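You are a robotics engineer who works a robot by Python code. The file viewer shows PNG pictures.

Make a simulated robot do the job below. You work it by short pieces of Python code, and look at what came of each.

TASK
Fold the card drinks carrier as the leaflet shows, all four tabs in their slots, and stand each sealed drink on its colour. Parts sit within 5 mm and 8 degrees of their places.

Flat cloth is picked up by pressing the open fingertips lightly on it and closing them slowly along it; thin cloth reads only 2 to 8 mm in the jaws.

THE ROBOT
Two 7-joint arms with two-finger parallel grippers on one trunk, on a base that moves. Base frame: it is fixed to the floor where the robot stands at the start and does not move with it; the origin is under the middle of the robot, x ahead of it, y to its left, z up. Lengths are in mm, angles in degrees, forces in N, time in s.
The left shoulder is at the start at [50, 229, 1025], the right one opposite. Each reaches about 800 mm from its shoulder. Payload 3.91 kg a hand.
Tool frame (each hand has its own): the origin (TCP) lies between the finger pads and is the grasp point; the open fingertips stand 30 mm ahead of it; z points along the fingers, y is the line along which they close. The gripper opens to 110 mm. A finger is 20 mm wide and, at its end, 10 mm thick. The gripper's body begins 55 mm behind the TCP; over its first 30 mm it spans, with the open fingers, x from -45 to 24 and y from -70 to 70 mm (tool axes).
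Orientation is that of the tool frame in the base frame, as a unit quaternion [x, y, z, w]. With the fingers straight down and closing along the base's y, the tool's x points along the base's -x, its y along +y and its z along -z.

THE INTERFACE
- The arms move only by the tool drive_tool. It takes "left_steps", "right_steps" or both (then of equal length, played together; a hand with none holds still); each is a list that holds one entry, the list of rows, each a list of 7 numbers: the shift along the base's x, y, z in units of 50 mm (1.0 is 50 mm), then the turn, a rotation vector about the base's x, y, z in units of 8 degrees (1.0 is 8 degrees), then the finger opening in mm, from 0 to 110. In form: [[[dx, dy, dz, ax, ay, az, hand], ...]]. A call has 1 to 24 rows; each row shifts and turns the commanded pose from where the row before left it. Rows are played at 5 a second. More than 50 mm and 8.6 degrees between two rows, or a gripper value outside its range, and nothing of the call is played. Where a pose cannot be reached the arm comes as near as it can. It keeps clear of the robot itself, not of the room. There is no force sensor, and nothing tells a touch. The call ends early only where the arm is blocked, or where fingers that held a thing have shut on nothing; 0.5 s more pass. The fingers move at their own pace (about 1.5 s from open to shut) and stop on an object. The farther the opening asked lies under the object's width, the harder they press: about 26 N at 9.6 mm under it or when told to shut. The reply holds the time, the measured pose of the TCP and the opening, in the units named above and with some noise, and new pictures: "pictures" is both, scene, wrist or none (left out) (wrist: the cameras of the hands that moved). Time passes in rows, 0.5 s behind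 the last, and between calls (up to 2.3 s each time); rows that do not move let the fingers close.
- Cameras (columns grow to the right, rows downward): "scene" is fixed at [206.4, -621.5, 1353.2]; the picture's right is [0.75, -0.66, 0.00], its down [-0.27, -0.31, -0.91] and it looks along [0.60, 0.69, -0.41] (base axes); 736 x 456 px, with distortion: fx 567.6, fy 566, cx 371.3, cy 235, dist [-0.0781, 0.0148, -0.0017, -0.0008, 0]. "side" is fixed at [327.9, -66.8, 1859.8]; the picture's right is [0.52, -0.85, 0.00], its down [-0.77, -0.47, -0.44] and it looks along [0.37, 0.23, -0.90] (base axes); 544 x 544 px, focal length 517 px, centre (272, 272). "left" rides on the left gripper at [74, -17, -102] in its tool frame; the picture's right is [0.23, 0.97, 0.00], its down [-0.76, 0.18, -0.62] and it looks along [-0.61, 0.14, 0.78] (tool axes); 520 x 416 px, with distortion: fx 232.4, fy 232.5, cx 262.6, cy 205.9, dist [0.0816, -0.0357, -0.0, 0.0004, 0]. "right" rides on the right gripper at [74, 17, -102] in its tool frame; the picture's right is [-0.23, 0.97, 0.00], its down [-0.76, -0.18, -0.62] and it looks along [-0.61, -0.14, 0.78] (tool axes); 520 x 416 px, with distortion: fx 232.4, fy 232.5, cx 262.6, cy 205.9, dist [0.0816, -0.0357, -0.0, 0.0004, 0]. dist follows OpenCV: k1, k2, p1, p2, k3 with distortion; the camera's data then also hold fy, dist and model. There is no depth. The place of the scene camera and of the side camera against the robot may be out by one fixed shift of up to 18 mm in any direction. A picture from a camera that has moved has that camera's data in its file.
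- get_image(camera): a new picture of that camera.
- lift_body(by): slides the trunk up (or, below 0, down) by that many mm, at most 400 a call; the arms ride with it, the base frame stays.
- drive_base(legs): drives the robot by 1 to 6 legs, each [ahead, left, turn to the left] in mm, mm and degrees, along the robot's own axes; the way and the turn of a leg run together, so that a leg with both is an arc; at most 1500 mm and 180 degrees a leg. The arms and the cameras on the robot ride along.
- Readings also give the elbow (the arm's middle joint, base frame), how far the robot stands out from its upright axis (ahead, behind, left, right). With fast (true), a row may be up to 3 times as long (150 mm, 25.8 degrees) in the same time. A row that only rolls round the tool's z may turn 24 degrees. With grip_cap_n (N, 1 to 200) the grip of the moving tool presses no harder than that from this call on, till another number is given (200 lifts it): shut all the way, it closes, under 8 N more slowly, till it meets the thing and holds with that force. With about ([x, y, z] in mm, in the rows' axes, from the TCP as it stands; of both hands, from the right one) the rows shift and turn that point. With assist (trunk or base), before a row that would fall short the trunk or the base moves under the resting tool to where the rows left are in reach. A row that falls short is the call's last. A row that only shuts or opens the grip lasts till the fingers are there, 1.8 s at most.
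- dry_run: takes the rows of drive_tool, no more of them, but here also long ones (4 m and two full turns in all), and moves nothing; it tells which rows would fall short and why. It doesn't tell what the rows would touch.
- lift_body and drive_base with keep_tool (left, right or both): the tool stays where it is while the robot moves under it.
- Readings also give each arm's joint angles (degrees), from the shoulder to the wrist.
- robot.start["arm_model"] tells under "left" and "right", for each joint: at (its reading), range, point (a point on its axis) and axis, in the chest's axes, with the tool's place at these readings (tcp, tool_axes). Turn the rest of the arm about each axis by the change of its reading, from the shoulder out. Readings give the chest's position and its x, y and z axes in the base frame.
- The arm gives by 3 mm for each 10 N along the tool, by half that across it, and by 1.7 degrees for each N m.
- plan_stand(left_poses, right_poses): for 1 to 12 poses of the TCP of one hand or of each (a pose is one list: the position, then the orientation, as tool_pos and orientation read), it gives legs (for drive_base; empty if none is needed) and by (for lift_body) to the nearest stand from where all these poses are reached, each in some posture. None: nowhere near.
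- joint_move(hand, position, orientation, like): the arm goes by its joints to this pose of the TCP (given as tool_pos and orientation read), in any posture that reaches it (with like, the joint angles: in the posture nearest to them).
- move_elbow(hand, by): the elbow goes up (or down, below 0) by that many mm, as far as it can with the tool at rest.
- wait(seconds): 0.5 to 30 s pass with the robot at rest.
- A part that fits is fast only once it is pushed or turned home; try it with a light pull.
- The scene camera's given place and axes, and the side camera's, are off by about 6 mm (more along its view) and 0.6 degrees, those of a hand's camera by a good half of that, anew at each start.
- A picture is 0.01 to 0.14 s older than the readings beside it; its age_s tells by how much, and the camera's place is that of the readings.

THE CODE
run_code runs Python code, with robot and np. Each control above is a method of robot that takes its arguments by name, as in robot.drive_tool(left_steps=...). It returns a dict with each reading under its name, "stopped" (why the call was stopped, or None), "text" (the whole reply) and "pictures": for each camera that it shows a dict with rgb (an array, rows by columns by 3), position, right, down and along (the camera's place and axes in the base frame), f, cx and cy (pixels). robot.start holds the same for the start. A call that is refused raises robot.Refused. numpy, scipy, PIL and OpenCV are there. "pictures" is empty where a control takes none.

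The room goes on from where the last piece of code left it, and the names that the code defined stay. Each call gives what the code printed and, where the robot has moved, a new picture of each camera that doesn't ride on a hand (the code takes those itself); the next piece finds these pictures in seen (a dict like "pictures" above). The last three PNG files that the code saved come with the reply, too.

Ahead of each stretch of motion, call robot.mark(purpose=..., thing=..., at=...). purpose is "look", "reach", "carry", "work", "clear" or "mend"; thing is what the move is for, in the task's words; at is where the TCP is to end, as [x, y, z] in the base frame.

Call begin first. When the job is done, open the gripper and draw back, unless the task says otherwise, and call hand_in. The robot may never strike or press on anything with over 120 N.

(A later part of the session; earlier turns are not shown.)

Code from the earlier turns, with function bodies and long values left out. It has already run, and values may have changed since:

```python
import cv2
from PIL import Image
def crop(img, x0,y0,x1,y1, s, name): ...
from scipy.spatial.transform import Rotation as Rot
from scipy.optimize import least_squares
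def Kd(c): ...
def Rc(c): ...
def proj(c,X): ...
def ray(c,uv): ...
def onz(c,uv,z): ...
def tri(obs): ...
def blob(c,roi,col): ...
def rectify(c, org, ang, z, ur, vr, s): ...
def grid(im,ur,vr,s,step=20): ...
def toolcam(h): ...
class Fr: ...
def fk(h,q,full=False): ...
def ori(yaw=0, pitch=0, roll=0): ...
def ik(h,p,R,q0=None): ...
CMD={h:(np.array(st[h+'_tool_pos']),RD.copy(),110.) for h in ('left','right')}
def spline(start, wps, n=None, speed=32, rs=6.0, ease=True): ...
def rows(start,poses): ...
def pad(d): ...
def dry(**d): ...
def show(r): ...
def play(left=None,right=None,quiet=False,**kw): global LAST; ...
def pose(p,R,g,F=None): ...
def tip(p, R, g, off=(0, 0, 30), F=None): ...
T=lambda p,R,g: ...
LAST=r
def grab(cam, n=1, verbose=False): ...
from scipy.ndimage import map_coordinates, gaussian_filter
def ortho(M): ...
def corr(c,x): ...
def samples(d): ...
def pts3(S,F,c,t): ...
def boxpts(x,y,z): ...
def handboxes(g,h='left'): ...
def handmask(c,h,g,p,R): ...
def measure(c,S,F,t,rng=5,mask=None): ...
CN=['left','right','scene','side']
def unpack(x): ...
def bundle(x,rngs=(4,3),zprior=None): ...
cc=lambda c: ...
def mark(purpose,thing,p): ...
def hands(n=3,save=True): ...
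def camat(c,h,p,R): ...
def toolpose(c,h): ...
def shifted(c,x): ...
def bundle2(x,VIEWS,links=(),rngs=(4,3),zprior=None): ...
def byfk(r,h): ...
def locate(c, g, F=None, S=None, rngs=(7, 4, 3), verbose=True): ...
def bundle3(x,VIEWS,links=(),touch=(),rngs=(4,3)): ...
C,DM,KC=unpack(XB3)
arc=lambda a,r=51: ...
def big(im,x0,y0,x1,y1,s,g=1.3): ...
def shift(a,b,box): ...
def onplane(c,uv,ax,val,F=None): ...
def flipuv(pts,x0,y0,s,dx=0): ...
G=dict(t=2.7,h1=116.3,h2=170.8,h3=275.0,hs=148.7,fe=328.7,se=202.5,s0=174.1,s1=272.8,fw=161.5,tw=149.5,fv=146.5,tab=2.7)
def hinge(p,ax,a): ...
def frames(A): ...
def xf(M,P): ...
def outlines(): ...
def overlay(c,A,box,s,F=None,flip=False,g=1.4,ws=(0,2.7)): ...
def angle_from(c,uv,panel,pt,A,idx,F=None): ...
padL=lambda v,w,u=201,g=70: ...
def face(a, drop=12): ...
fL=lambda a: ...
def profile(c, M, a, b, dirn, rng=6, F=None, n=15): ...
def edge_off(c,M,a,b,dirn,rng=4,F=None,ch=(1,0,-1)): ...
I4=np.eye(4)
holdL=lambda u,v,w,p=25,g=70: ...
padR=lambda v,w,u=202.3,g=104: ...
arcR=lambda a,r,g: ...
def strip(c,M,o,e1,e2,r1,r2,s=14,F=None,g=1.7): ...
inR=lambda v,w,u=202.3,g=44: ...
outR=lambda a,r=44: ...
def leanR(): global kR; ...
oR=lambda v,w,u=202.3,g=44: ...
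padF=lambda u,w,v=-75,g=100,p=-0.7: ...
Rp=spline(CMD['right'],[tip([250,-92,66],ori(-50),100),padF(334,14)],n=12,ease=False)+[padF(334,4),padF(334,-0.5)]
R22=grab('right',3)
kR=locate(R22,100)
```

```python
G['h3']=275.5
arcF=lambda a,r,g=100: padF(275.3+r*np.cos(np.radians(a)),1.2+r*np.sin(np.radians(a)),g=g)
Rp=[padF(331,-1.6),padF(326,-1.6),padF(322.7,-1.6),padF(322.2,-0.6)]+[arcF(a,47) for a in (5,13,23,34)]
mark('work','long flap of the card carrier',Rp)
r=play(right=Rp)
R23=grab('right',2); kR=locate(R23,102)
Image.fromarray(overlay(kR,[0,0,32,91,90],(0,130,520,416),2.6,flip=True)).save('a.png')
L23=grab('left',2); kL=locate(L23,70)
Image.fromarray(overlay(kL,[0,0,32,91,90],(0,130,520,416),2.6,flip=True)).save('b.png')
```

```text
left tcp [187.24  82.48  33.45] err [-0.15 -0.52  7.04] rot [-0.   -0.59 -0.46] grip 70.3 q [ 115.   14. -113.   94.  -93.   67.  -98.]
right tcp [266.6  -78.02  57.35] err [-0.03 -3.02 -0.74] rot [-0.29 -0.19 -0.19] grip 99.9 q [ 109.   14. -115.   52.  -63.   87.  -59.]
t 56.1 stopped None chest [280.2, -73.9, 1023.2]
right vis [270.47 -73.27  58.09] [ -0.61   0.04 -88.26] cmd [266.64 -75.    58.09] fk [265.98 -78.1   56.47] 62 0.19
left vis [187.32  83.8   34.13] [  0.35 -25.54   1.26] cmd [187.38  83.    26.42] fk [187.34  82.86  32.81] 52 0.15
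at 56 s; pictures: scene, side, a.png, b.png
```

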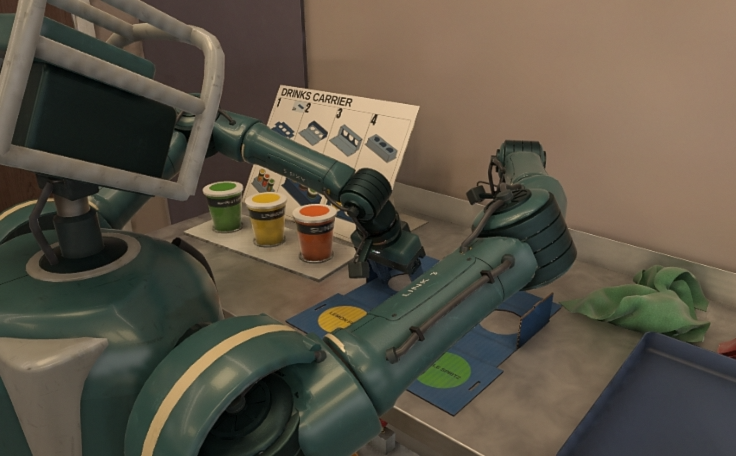

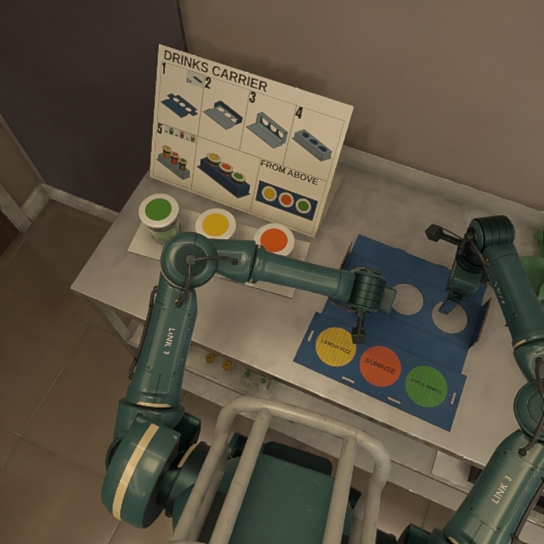

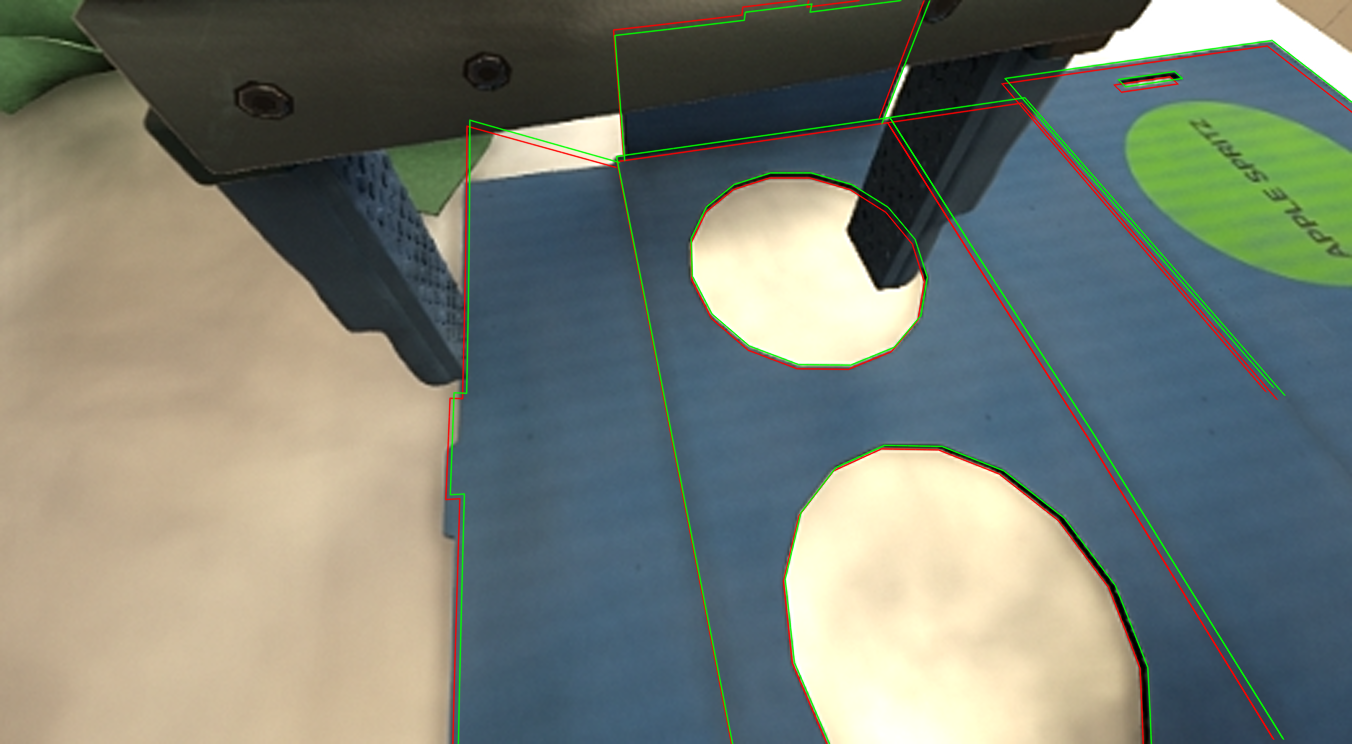

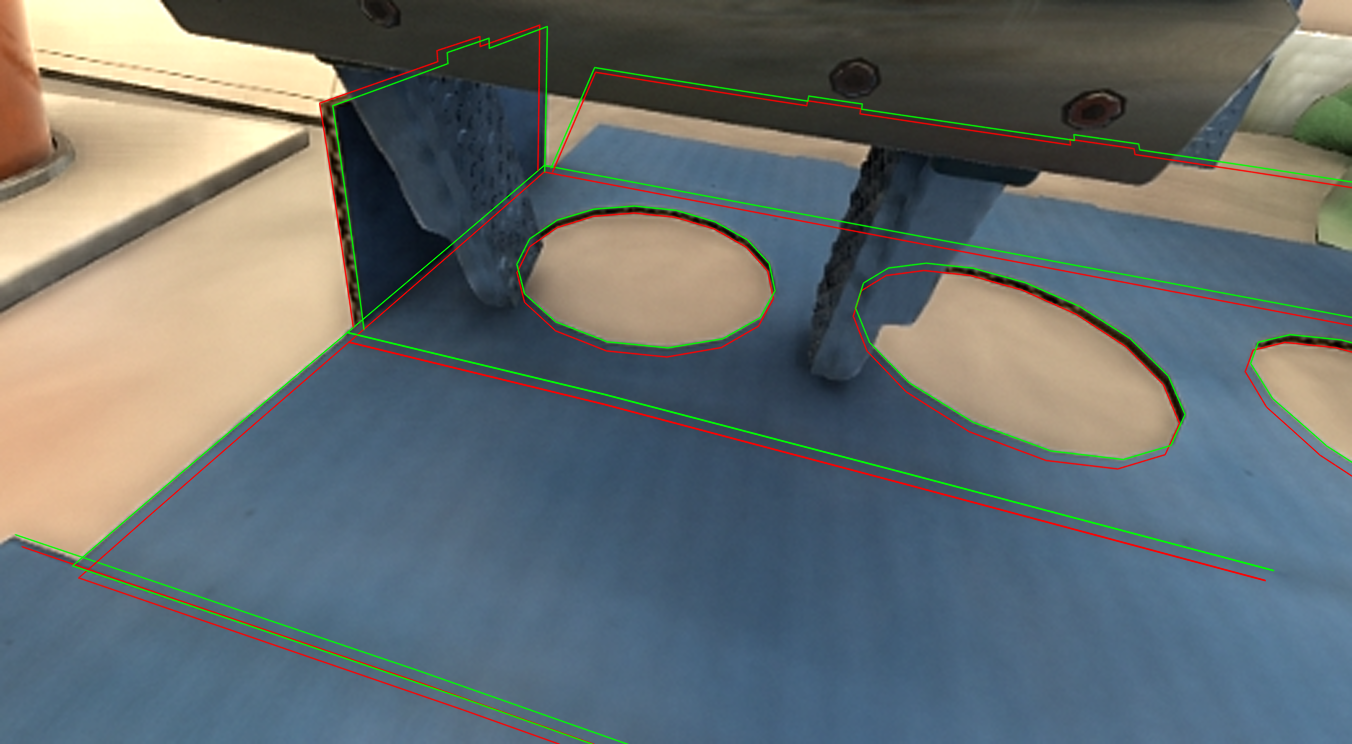

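```python
def fitcard(cams,F0,S,rngs=(7,4,3)):
    x=np.r_[F0.o[:2],F0.ang]; mk=lambda x: Fr([x[0],x[1],F0.o[2]],x[2])
    for rng in rngs:
        obs=[measure(c,S,mk(x),DM['t'],rng) for c in cams]
        def res(x): return np.concatenate([np.sum((proj(c,pts3(S[o[:,0].astype(int)],mk(x),c,DM['t'])[0])-o[:,1:3])*o[:,3:5],1)/.3 for c,o in zip(cams,obs)])
        sol=least_squares(res,x,loss='soft_l1' if rng>4 else 'cauchy',f_scale=2); x=sol.x
    print('card',x,[len(o) for o in obs],np.median(abs(sol.fun))*.3); return mk(x)
SA=samples(DM); SA=SA[(abs(SA[:,1])<150)|(SA[:,0]<120)]
C0=C; D=cc(grab('side',4)); Sx=cc(grab('scene',4)); C=fitcard([D,Sx],C,SA)
from scipy.spatial import cKDTree
def handcloud(h,p):
    out=[]
    for b in handboxes(p[2],h):
        lo,hi=b.min(0),b.max(0); g=np.stack(np.meshgrid(*[np.linspace(a,c,max(2,int((c-a)/7)+1)) for a,c in zip(lo,hi)]),-1).reshape(-1,3); out.append(g[(np.isclose(g,lo)|np.isclose(g,hi)).any(1)])
    return np.concatenate(out)@p[1].T+p[0]
def gap(l,r): return round(float(cKDTree(handcloud('left',l)).query(handcloud('right',r))[0].min()))
holdL=lambda u,v,w,p=30,g=110,roll=0.5: tip([u,v,w],ori(0,p,roll),g,off=(10,0,30))
padF=lambda u,w,v=-96,g=100,p=-0.7: tip([u+2,v,w],ori(-90,p),g,off=(0,g/2,30))
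up=(CMD['left'][0]+[0,0,14],CMD['left'][1],70.)
Lp=[up]+spline(up,[holdL(189,55,12,27,g=80),holdL(188,17,9),holdL(188,16,-9)],n=7)
Rp=spline(CMD['right'],[padF(333,14),padF(334,-0.5)],n=8)
print([gap(a,b) for a,b in zip(Lp,Rp)],[gap(Lp[-1],arcF(a,47,g)) for a,g in ((0,100),(45,100),(90,70),(135,50),(172,50))])
dry(left=Lp,right=Rp);
```

```text
card [615.87 -98.98   6.52] [200, 122] 0.10738218920009723
[61, 62, 58, 48, 34, 27, 27, 27] [19, 19, 15, 15, 11]
every row is in reach
at 56 s; pictures: scene, side
```

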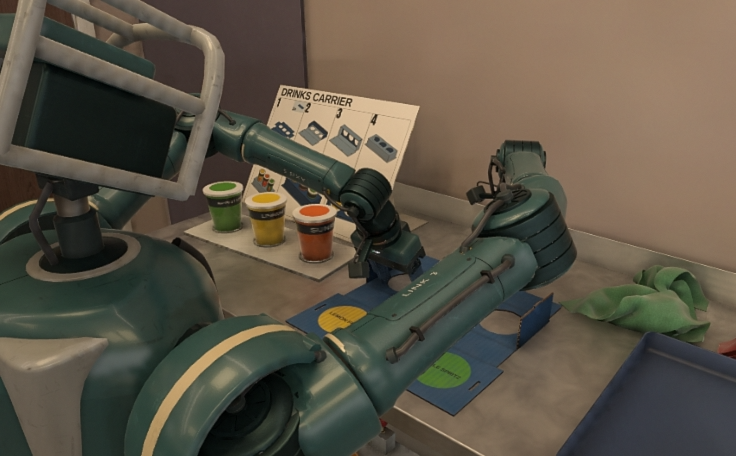

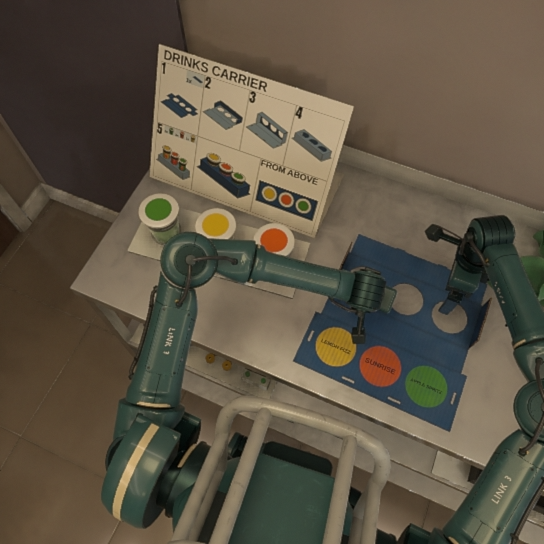

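```python
r=dry(left=Lp,right=Rp+[arcF(a,47,g) for a,g in ((0,100),(45,100),(90,70),(135,50),(172,50))])
assert 'every row' in r['text']
Rp2=Rp+[padF(331.5,-1.6),padF(327,-1.6),padF(323,-1.6)]
mark('mend','long flap of the card carrier',Rp2)
r=play(left=Lp,right=Rp2)
R24=grab('right',2); kR=locate(R24,102); print(C.l(kR['tp'][0]+kR['tp'][1]@[0,50,30]))
Image.fromarray(overlay(kR,[0,0,0,91,90],(0,130,520,416),2.6,flip=True)).save('a.png')
L24=grab('left',2); kL=locate(L24,110)
Image.fromarray(overlay(kL,[0,0,0,91,90],(0,130,520,416),2.6,flip=True)).save('b.png')
fitcard([cc(grab('side',3))],C,SA);
```

```text
every row is in reach
left tcp [183.02  15.9   32.95] err [ 1.36  0.17 10.98] rot [-0.49 -0.91 -0.1 ] grip 110.0 q [ 114.    3. -113.   90.  -97.   67.  -91.]
right tcp [278.53 -99.49  30.35] err [ 3.16 -3.49  1.35] rot [-0.09 -0.78 -0.36] grip 100.7 q [ 107.   18. -116.   54.  -65.   84.  -58.]
t 58.7 stopped None chest [280.6, -74.0, 1025.7]
right vis [277.8  -96.68  30.44] [ -0.04  -0.34 -89.91] cmd [275.37 -96.    29.01] fk [ 277.76 -100.5    30.33] 50 0.16
[327.9  -96.72   0.61]
left vis [182.65  16.92  33.68] [  0.14 -30.47   0.15] cmd [181.66  15.73  21.98] fk [182.49  14.54  33.55] 64 0.18
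card [615.22 -97.92   6.14] [200] 0.10432788881149511
at 59 s; pictures: scene, side, a.png, b.png
```

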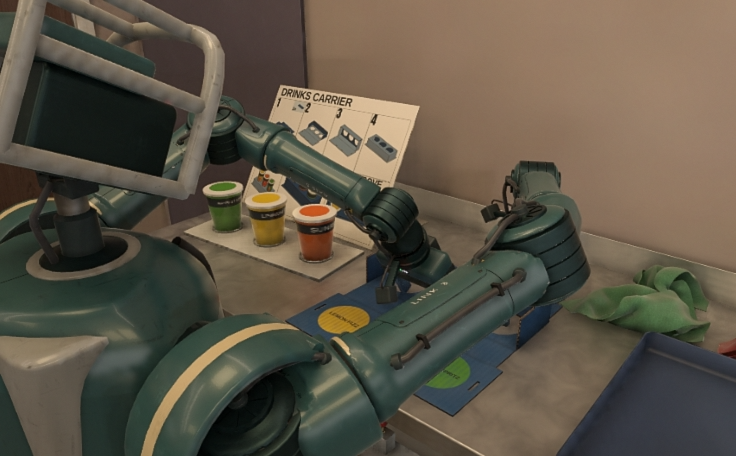

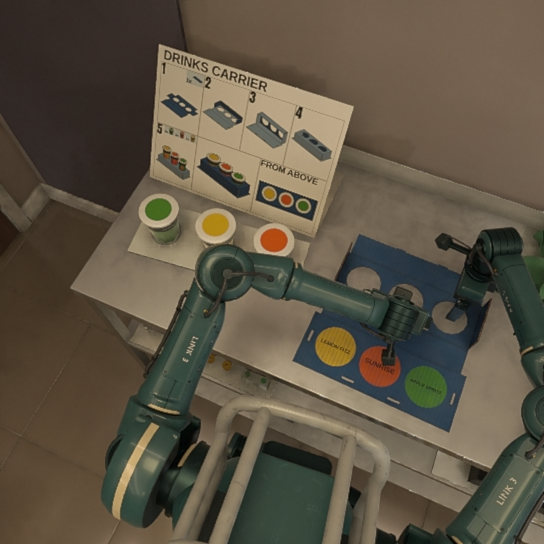

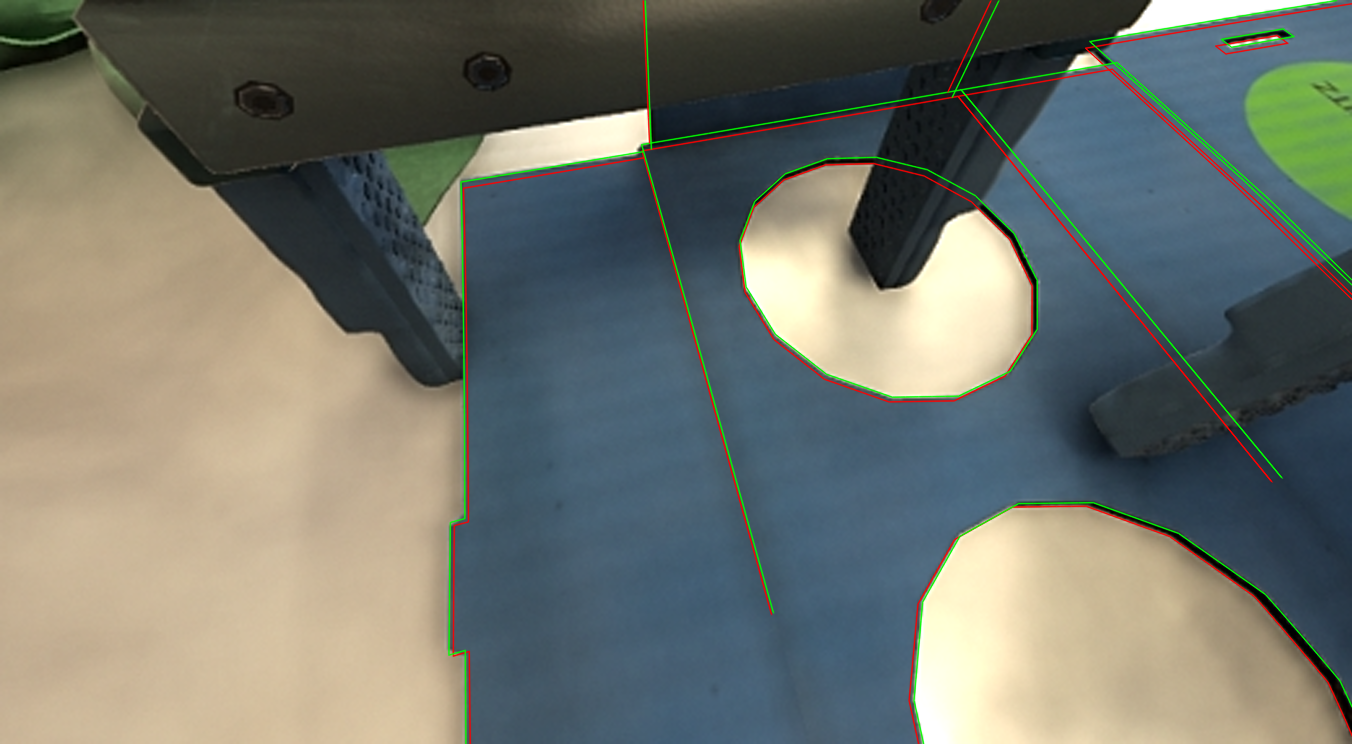

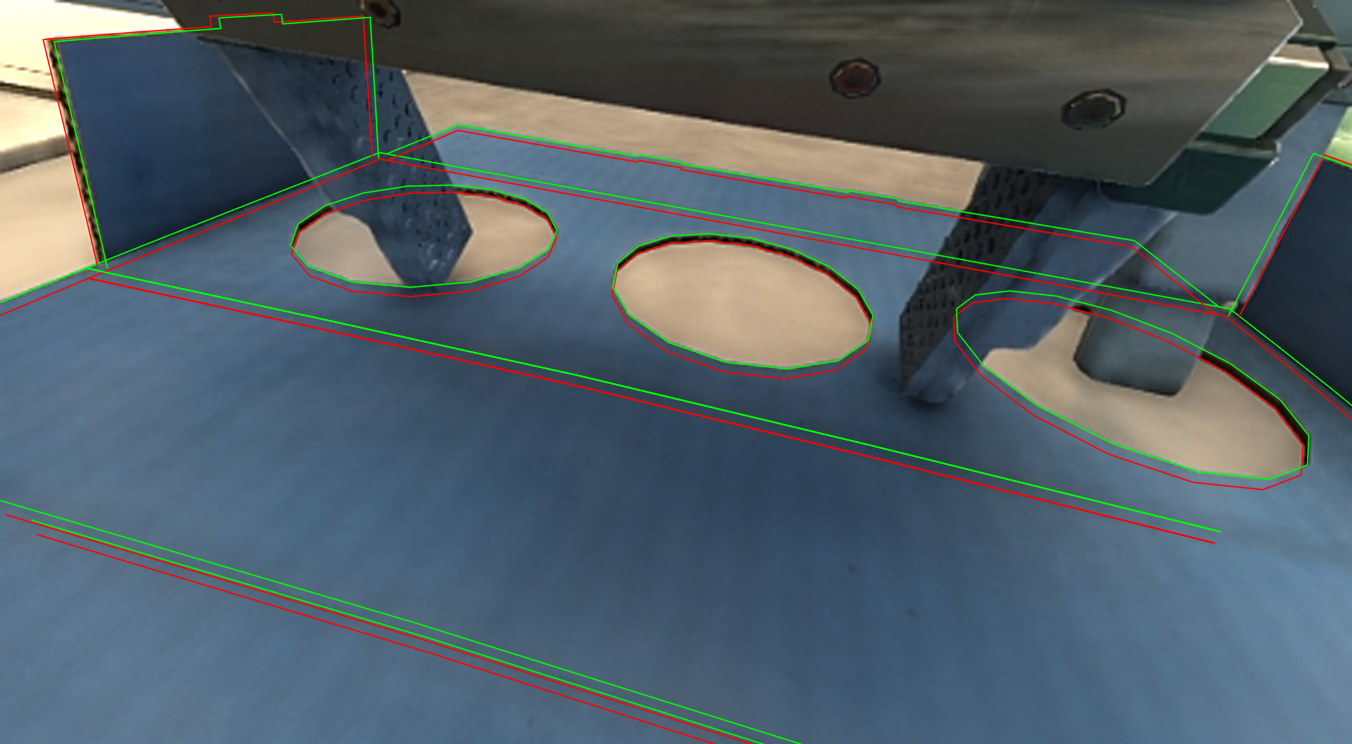

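```python
arcF=lambda a,r,g=100: padF(274.2+r*np.cos(np.radians(a)),1.2+r*np.sin(np.radians(a)),g=g)
Rp=[padF(321.8,-0.6)]+[arcF(a,47) for a in (5,13,23,34)]
mark('work','long flap of the card carrier',Rp)
r=play(right=Rp)
C=fitcard([cc(grab('side',3))],C,SA)
SB=SA[SA[:,0]<276]
R25=grab('right',2); kR=locate(R25,102,S=SB); print(C.l(kR['tp'][0]+kR['tp'][1]@[0,50,30]))
Image.fromarray(overlay(kR,[0,0,32,91,90],(0,130,520,416),2.6,flip=True)).save('a.png')
```

```text
left tcp [179.49  15.9   34.75] err [-2.17  0.17 12.78] rot [-0.49 -0.66 -0.93] grip 109.9 q [ 115.    3. -112.   90.  -96.   67.  -92.]
right tcp [ 269.58 -101.18   55.95] err [ 4.05 -5.18 -2.14] rot [-0.35 -1.01 -0.76] grip 102.4 q [ 110.   19. -115.   56.  -65.   86.  -56.]
t 60.1 stopped None chest [280.6, -74.1, 1025.7]
card [612.45 -94.67   4.91] [188] 0.20172830824976878
right vis [276.9  -97.21  51.79] [ -0.45   1.44 -89.19] cmd [271.17 -93.08  58.09] fk [275.14 -99.52  56.  ] 53 0.58
[326.25 -96.18  20.75]
at 60 s; pictures: scene, side, a.png
```

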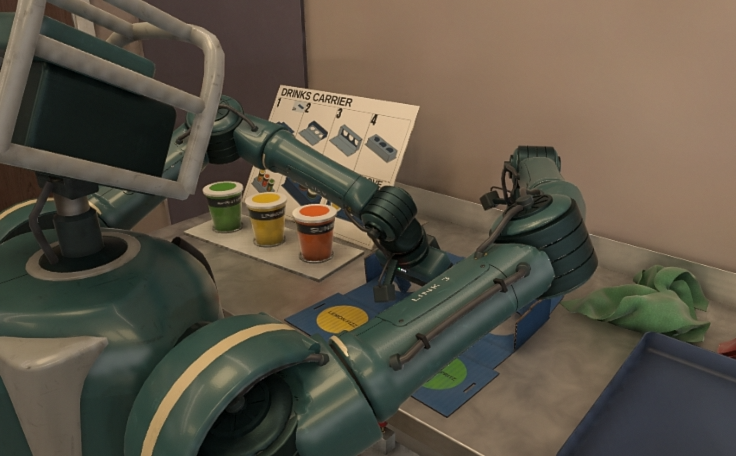

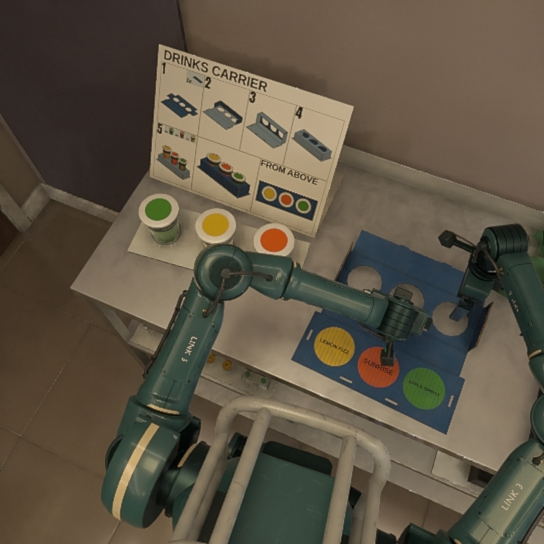

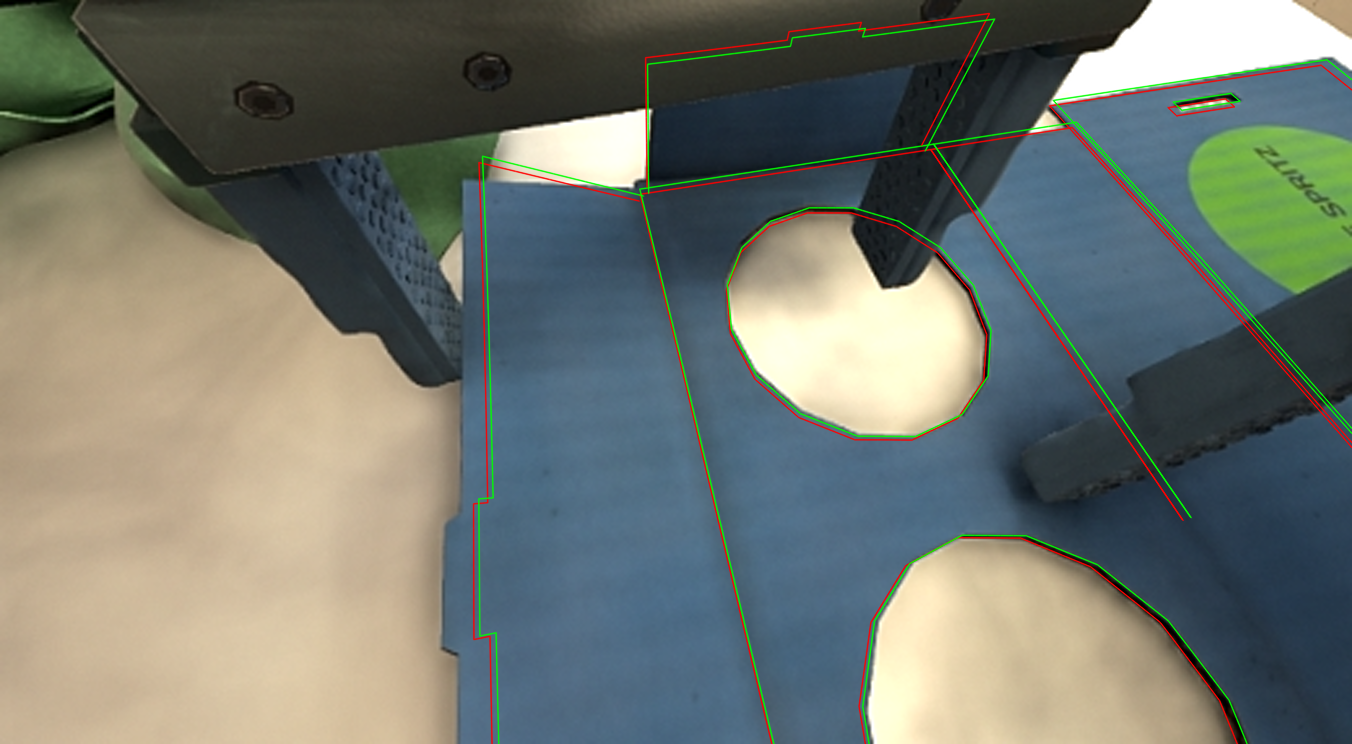

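```python
SS=samples(DM)
def panel_of(s):
    if s[0]<118.5: return 'floor'
    if abs(s[1])>151: return 'L' if s[1]>0 else 'R'
    return 'back' if s[0]<171 else 'top' if s[0]<275 else 'front'
PN=np.array([panel_of(s) for s in SS])
def sil(c,F,A,idx):
    M=frames(A); Ms=np.array([M[p] for p in PN[idx]]); S=SS[idx]
    T=lambda P: F.w(np.einsum('nij,nj->ni',Ms[:,:3,:3],P)+Ms[:,:3,3]); z=np.zeros(len(S))
    X=T(np.c_[S[:,:2],z+2.7]); a=proj(c,X); b=proj(c,T(np.c_[S[:,:2],z])); o=proj(c,T(np.c_[S[:,:2]+S[:,2:4],z+2.7]))-a; t=proj(c,T(np.c_[S[:,0]-S[:,3],S[:,1]+S[:,2],z+2.7]))-a
    n=np.c_[t[:,1],-t[:,0]]; n/=np.linalg.norm(n,axis=1,keepdims=True); n*=np.sign((n*o).sum(1))[:,None]
    low=(((b-a)*n).sum(1)>0)&(S[:,4]==0); a[low]=b[low]; return a,n,X
def meas2(c,F,A,rng,mask,use):
    idx=np.where(np.isin(PN,use))[0]; a,n,X=sil(c,F,A,idx); im=c['rgb']; H,W=im.shape[:2]; ch=[im[...,0],-im[...,0],-im[...,0],im[...,2]-im[...,1]]; s=np.arange(-rng,rng+.01,.1); out=[]; Y=(X-c['position'])@Rc(c).T
    for i,k in enumerate(idx):
        if Y[i,2]<10 or np.hypot(Y[i,0],Y[i,1])>1.45*Y[i,2] or not(6<a[i,0]<W-7 and 6<a[i,1]<H-7) or mask[int(a[i,1]),int(a[i,0])]: continue
        pr=np.mean([map_coordinates(ch[int(SS[k,4])],(a[i]+s[:,None]*n[i]+q*np.array([n[i,1],-n[i,0]]))[:,::-1].T,order=1,mode='nearest') for q in (-1,0,1)],0)
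        g=gaussian_filter(pr,6,order=1,mode='nearest'); j=np.argmax(g)
        if g[j]>1.0 and 5<j<len(s)-6: out.append([k,*(a[i]+s[j]*n[i]),*n[i]])
    return np.array(out).reshape(-1,5)
def robotmask(c):
    m=np.zeros(c['rgb'].shape[:2],np.uint8)
    for h in ('left','right'):
        g=LAST[h+'_grip_width']
        if c['name']==h: m|=handmask(c,h,g,*c['tp']); continue
        p=np.array(LAST[h+'_tool_pos']); R=Rot.from_quat(LAST[h+'_orientation']).as_matrix(); B=[b@R.T+p for b in handboxes(g,h)]
        if c['name'] in ('scene','side'):
            J=fk(h,LAST[h+'_joint angles'],True)[2]@np.array(LAST['chest axes'])+LAST['chest position']; sp=np.array([np.cos(t)*c['right']+np.sin(t)*c['down'] for t in np.arange(12)*np.pi/6])
            B+=[np.r_[J[1]+55*sp,J[3]+55*sp],np.r_[J[3]+55*sp,J[5]+45*sp]]
        for X in B:
            Y=(X-c['position'])@Rc(c).T; X=X[(Y[:,2]>5)&(np.hypot(Y[:,0],Y[:,1])<1.7*Y[:,2])]
            if len(X)>2: cv2.fillConvexPoly(m,cv2.convexHull(proj(c,X).astype(np.int32)),1)
    return cv2.dilate(m,np.ones((5,5),np.uint8))
def fitall(raw,A,free=(0,1,2),F0=None,use=('floor','back','top','front','L','R'),rngs=(8,5,3),pose=True):
    F0=F0 or C; A0=np.array(A,float); free=list(free); nf=len(free); x=np.r_[F0.o[:2],F0.ang,A0[free],np.zeros(12)]; x0=x.copy()
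    def un(x):
        A=A0.copy(); A[free]=x[3:3+nf]
        return Fr([x[0],x[1],F0.o[2]],x[2]),A,{n:(corr(shifted(c,x[3+nf+6*(n=='right'):][:6]),KC[n]) if n in CN[:2] else corr(c,KC[n])) for n,c in raw.items()}
    for rng in rngs:
        F,A,K=un(x); obs={n:meas2(c,F,A,rng if n in CN[:2] else min(rng,5),robotmask(c),use) for n,c in K.items()}
        def res(x,parts=False):
            F,A,K=un(x); r=[((sil(K[n],F,A,o[:,0].astype(int))[0]-o[:,1:3])*o[:,3:5]).sum(1)/.3 for n,o in obs.items() if len(o)]
            return r if parts else np.concatenate(r+[x[3+nf:]/np.tile([2,2,1.5,.15,.15,.2],2),(x-x0)[:3+nf]/np.r_[[20,20,10] if pose else [.02,.02,.01],[20]*nf]])
        x=least_squares(res,x,loss='soft_l1' if rng>5 else 'cauchy',f_scale=2).x
    F,A,K=un(x); print('card',x[:3],'angles',A,[(len(r),round(float(np.median(abs(r)))*.3,2)) for r in res(x,True)])
    for h in CN[:2]:
        if h in K: print(h,'vis',F.l(K[h]['tp'][0]),'cmd',F.l(CMD[h][0]))
    return F,A,K
def look(n=2): return {k:grab(k,n) for k in CN}
def views(K,A,ov=True):
    f=(lambda c,box,s,flip: overlay(c,A,box,s,flip=flip)) if ov else (lambda c,box,s,flip: big(c['rgb'][::-1,::-1] if flip else c['rgb'],*box,s,1.4))
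    Image.fromarray(f(K['left'],(0,130,520,416),2.6,True)).save('a.png'); Image.fromarray(f(K['right'],(0,130,520,416),2.6,True)).save('b.png')
    Image.fromarray(np.hstack([f(K['scene'],(270,210,570,430),3,False),f(K['side'],(280,220,510,440),3,False)])).save('c.png')
raw=look(); C,A,K=fitall(raw,[0,4,17,91,90]); views(K,A)
print(C.l(K['right']['tp'][0]+K['right']['tp'][1]@[0,51.2,30]))
```

```text
card [612.2  -94.72   4.96] angles [-0.49  6.08 12.03 91.   90.  ] [(58, 0.19), (57, 0.13), (43, 0.1), (154, 0.2)]
left vis [182.68  16.79  35.03] cmd [184.46  16.09  21.98]
right vis [274.18 -96.64  55.45] cmd [271.34 -93.32  58.09]
[325.57 -96.2   25.77]
at 60 s; pictures: a.png, b.png, c.png
```

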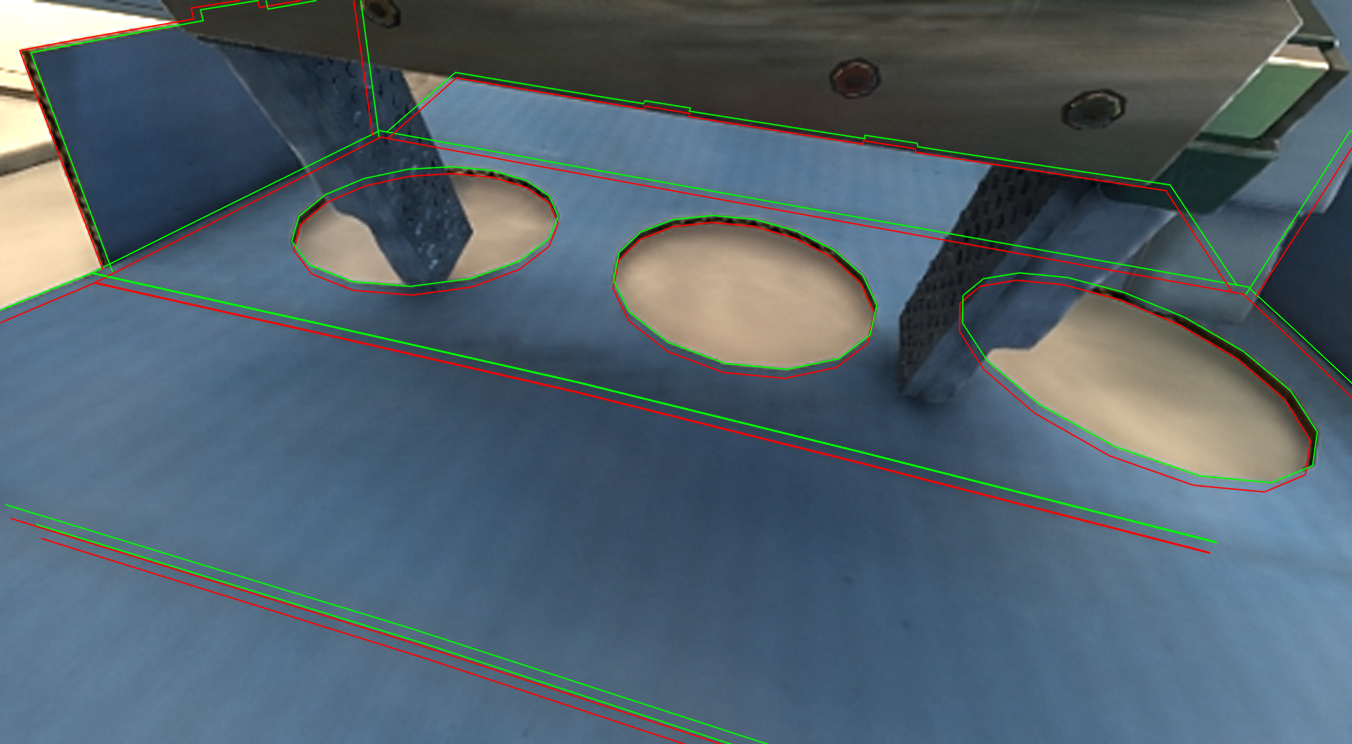

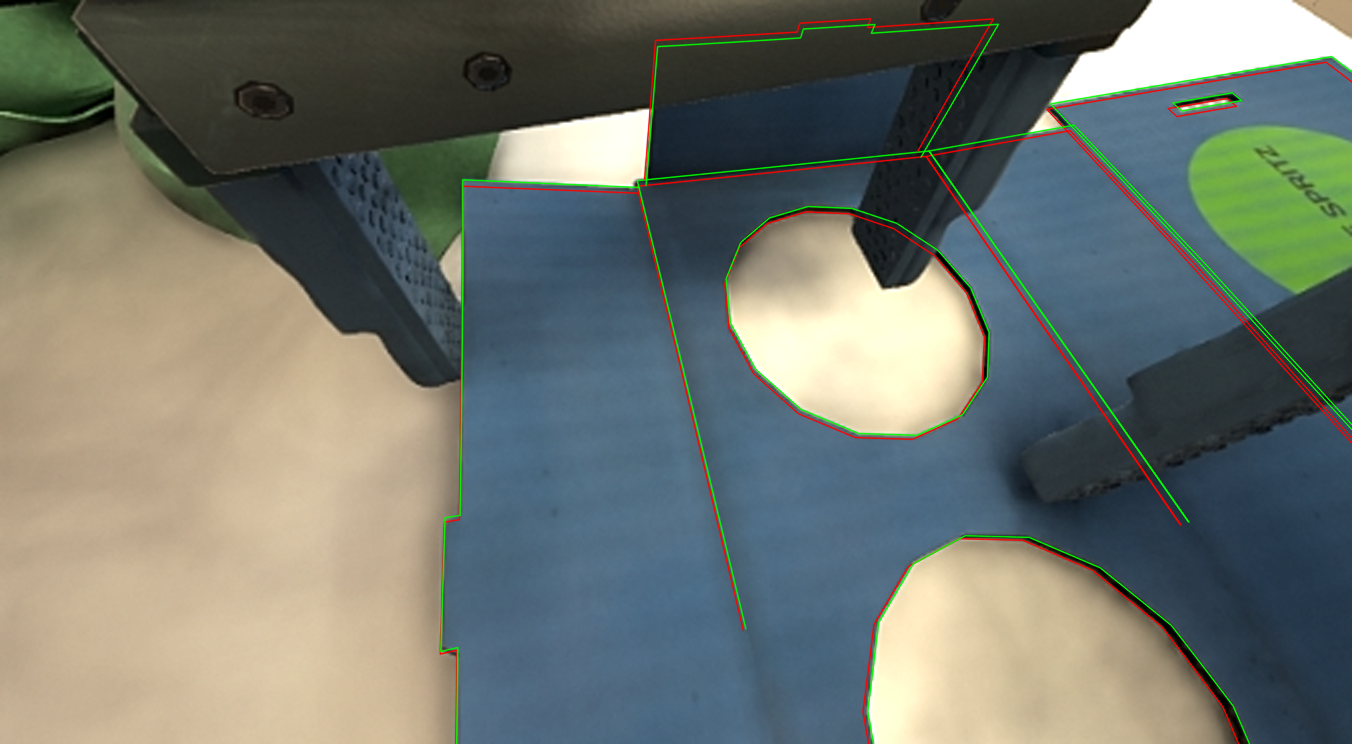

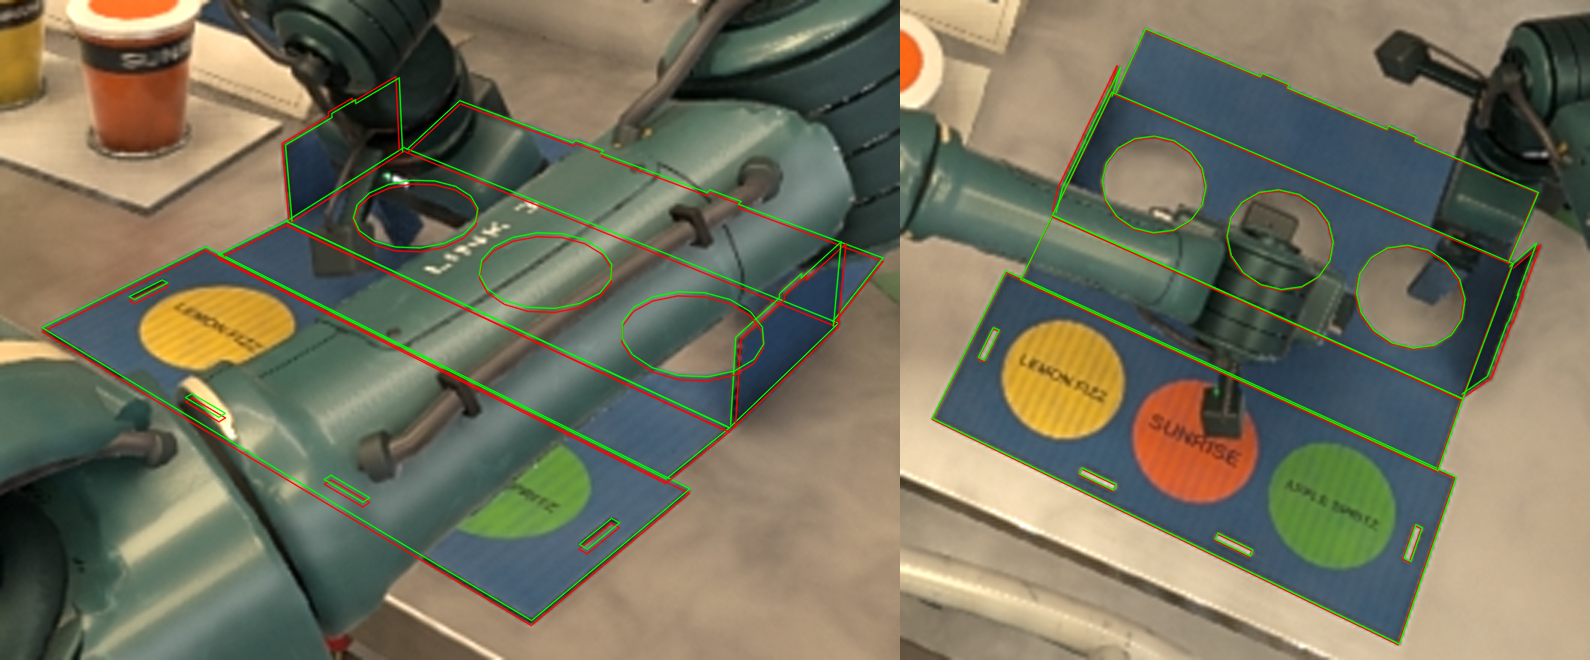

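```python
RF=C.R.T@CMD['right'][1]
padF=lambda u,w,v=-94,g=100: tip([u+2,v,w],ori(-89.2,-0.7),g,off=(0,g/2,30))
print(C.l(CMD['right'][0]+CMD['right'][1]@[0,50,30]))
Rp=[padF(316.5,25),padF(314,26),padF(311,30),padF(307,34.5),padF(302.5,38.5)]
mark('work','long flap of the card carrier',Rp)
r=play(right=Rp)
raw=look(); C,A,K=fitall(raw,[0,1,50,91,90],free=(1,2),rngs=(14,8,5,3)); views(K,A)
print(C.l(K['right']['tp'][0]+K['right']['tp'][1]@[0,51.2,30]))
```

```text
[320.95 -91.97  27.48]
left tcp [180.73  14.44  33.55] err [-3.73 -1.66 11.58] rot [-0.6  -0.31 -0.85] grip 110.0 q [ 114.    3. -112.   90.  -96.   67.  -91.]
right tcp [ 257.51 -101.24   67.95] err [ 2.64 -6.54 -1.15] rot [-0.26 -1.1  -1.14] grip 101.9 q [ 112.   22. -115.   63.  -65.   86.  -52.]
t 61.5 stopped None chest [280.3, -74.5, 1025.6]
card [608.58 -90.91   3.54] angles [ 0.   -0.15 46.46 91.   90.  ] [(58, 0.13), (61, 0.11), (44, 0.29), (156, 0.2)]
left vis [184.5   16.49  33.68] cmd [187.38  16.66  21.98]
right vis [261.57 -97.01  67.85] cmd [260.53 -92.34  69.11]
[313.24 -96.27  38.68]
at 62 s; pictures: scene, side, a.png, b.png, c.png
```

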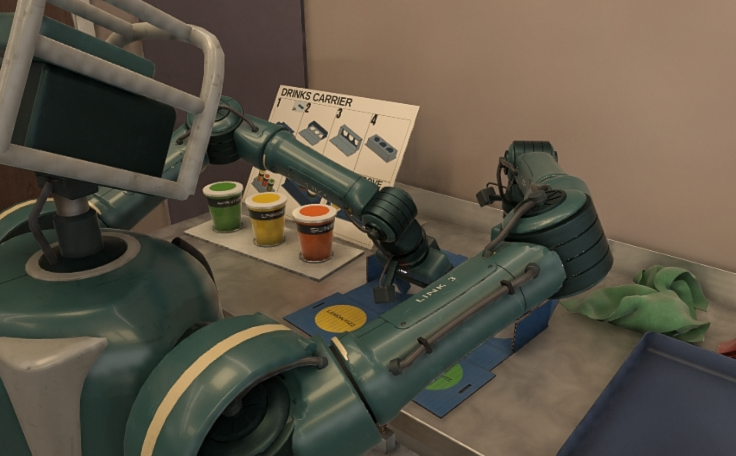

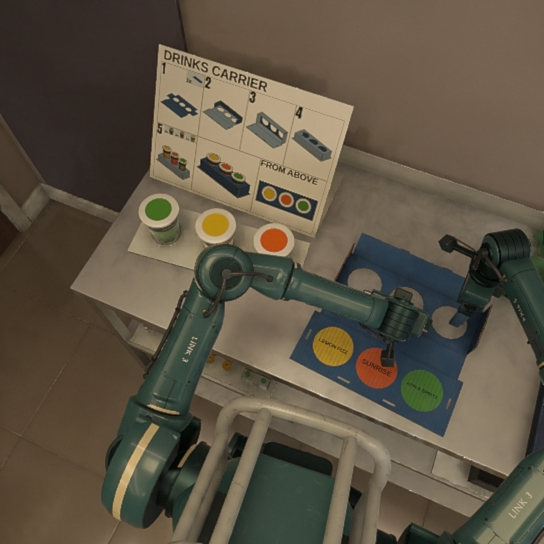

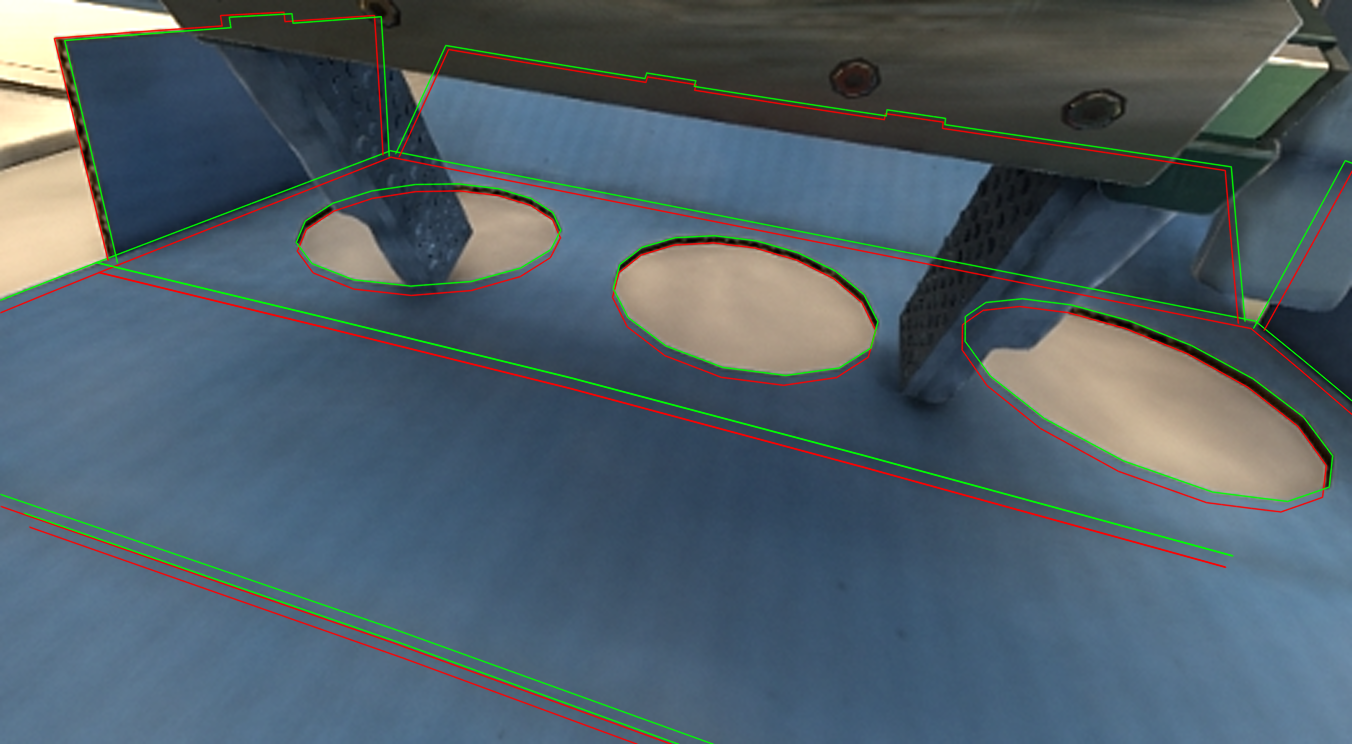

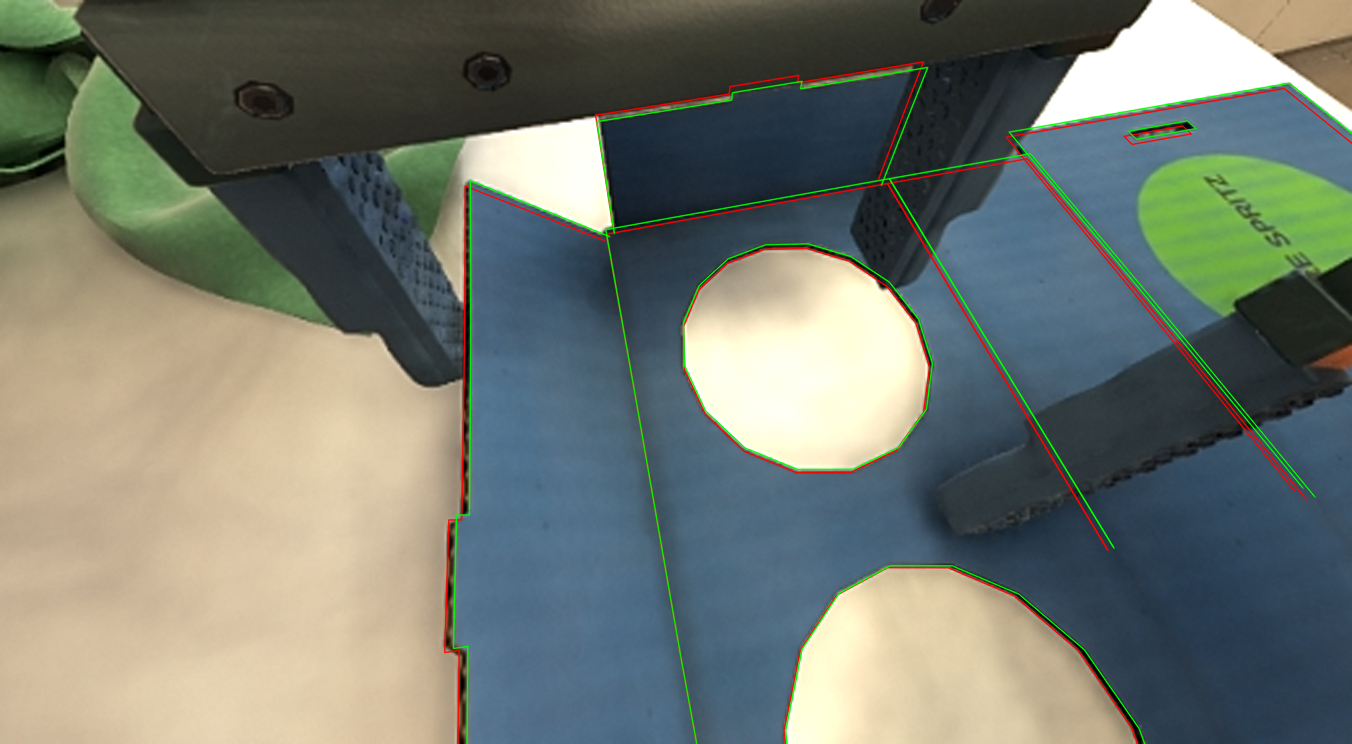

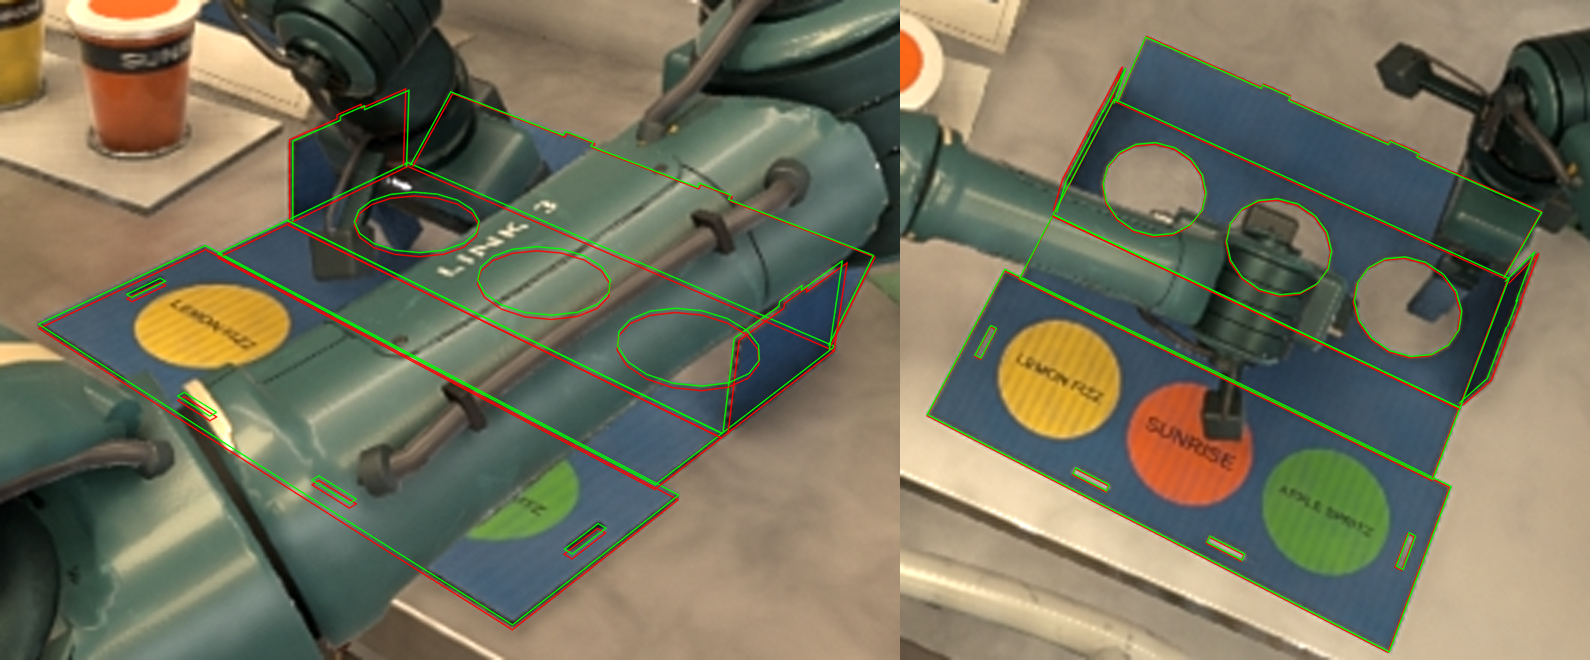

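```python
padF=lambda u,w,v=-92.5,g=100: tip([u+2,v,w],ori(-88.6,-0.7),g,off=(0,g/2,30))
arcF=lambda a,r,g=100: padF(275.5+r*np.cos(np.radians(a)),1.2+r*np.sin(np.radians(a)),g=g)
print(C.l(CMD['right'][0]+CMD['right'][1]@[0,50,30]))
Rp=[arcF(*x) for x in ((55,48.3,100),(63,48,95),(72,48,90),(82,48.3,85),(92,48.6,80),(101,48.6,75))]
mark('work','long flap of the card carrier',Rp)
r=play(right=Rp)
raw=look(); C,A,K=fitall(raw,[0,0,97,91,90],free=(1,2),rngs=(14,8,5,3)); views(K,A)
print(C.l(K['right']['tp'][0]+K['right']['tp'][1]@[0,LAST['right_grip_width']/2,30]))
```

```text
[310.13 -90.41  38.5 ]
left tcp [183.79  14.9   33.45] err [-3.59 -1.75 11.48] rot [-0.55 -0.54 -0.6 ] grip 110.0 q [ 115.    3. -112.   90.  -96.   67.  -91.]
right tcp [232.69 -96.92  80.45] err [ 1.58 -3.51  1.09] rot [-0.41 -0.77 -0.47] grip 76.0 q [ 117.   25. -116.   73.  -63.   85.  -47.]
t 63.0 stopped None chest [278.7, -72.8, 1023.9]
card [608.56 -90.94   3.58] angles [ 0.   -0.15 98.77 91.   90.  ] [(64, 0.2), (47, 0.2), (39, 0.3), (152, 0.2)]
left vis [184.57  16.49  33.56] cmd [187.41  16.54  21.98]
right vis [230.69 -95.21  80.12] cmd [231.05 -93.57  79.36]
[269.05 -94.86  50.59]
at 63 s; pictures: scene, side, a.png, b.png, c.png
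```

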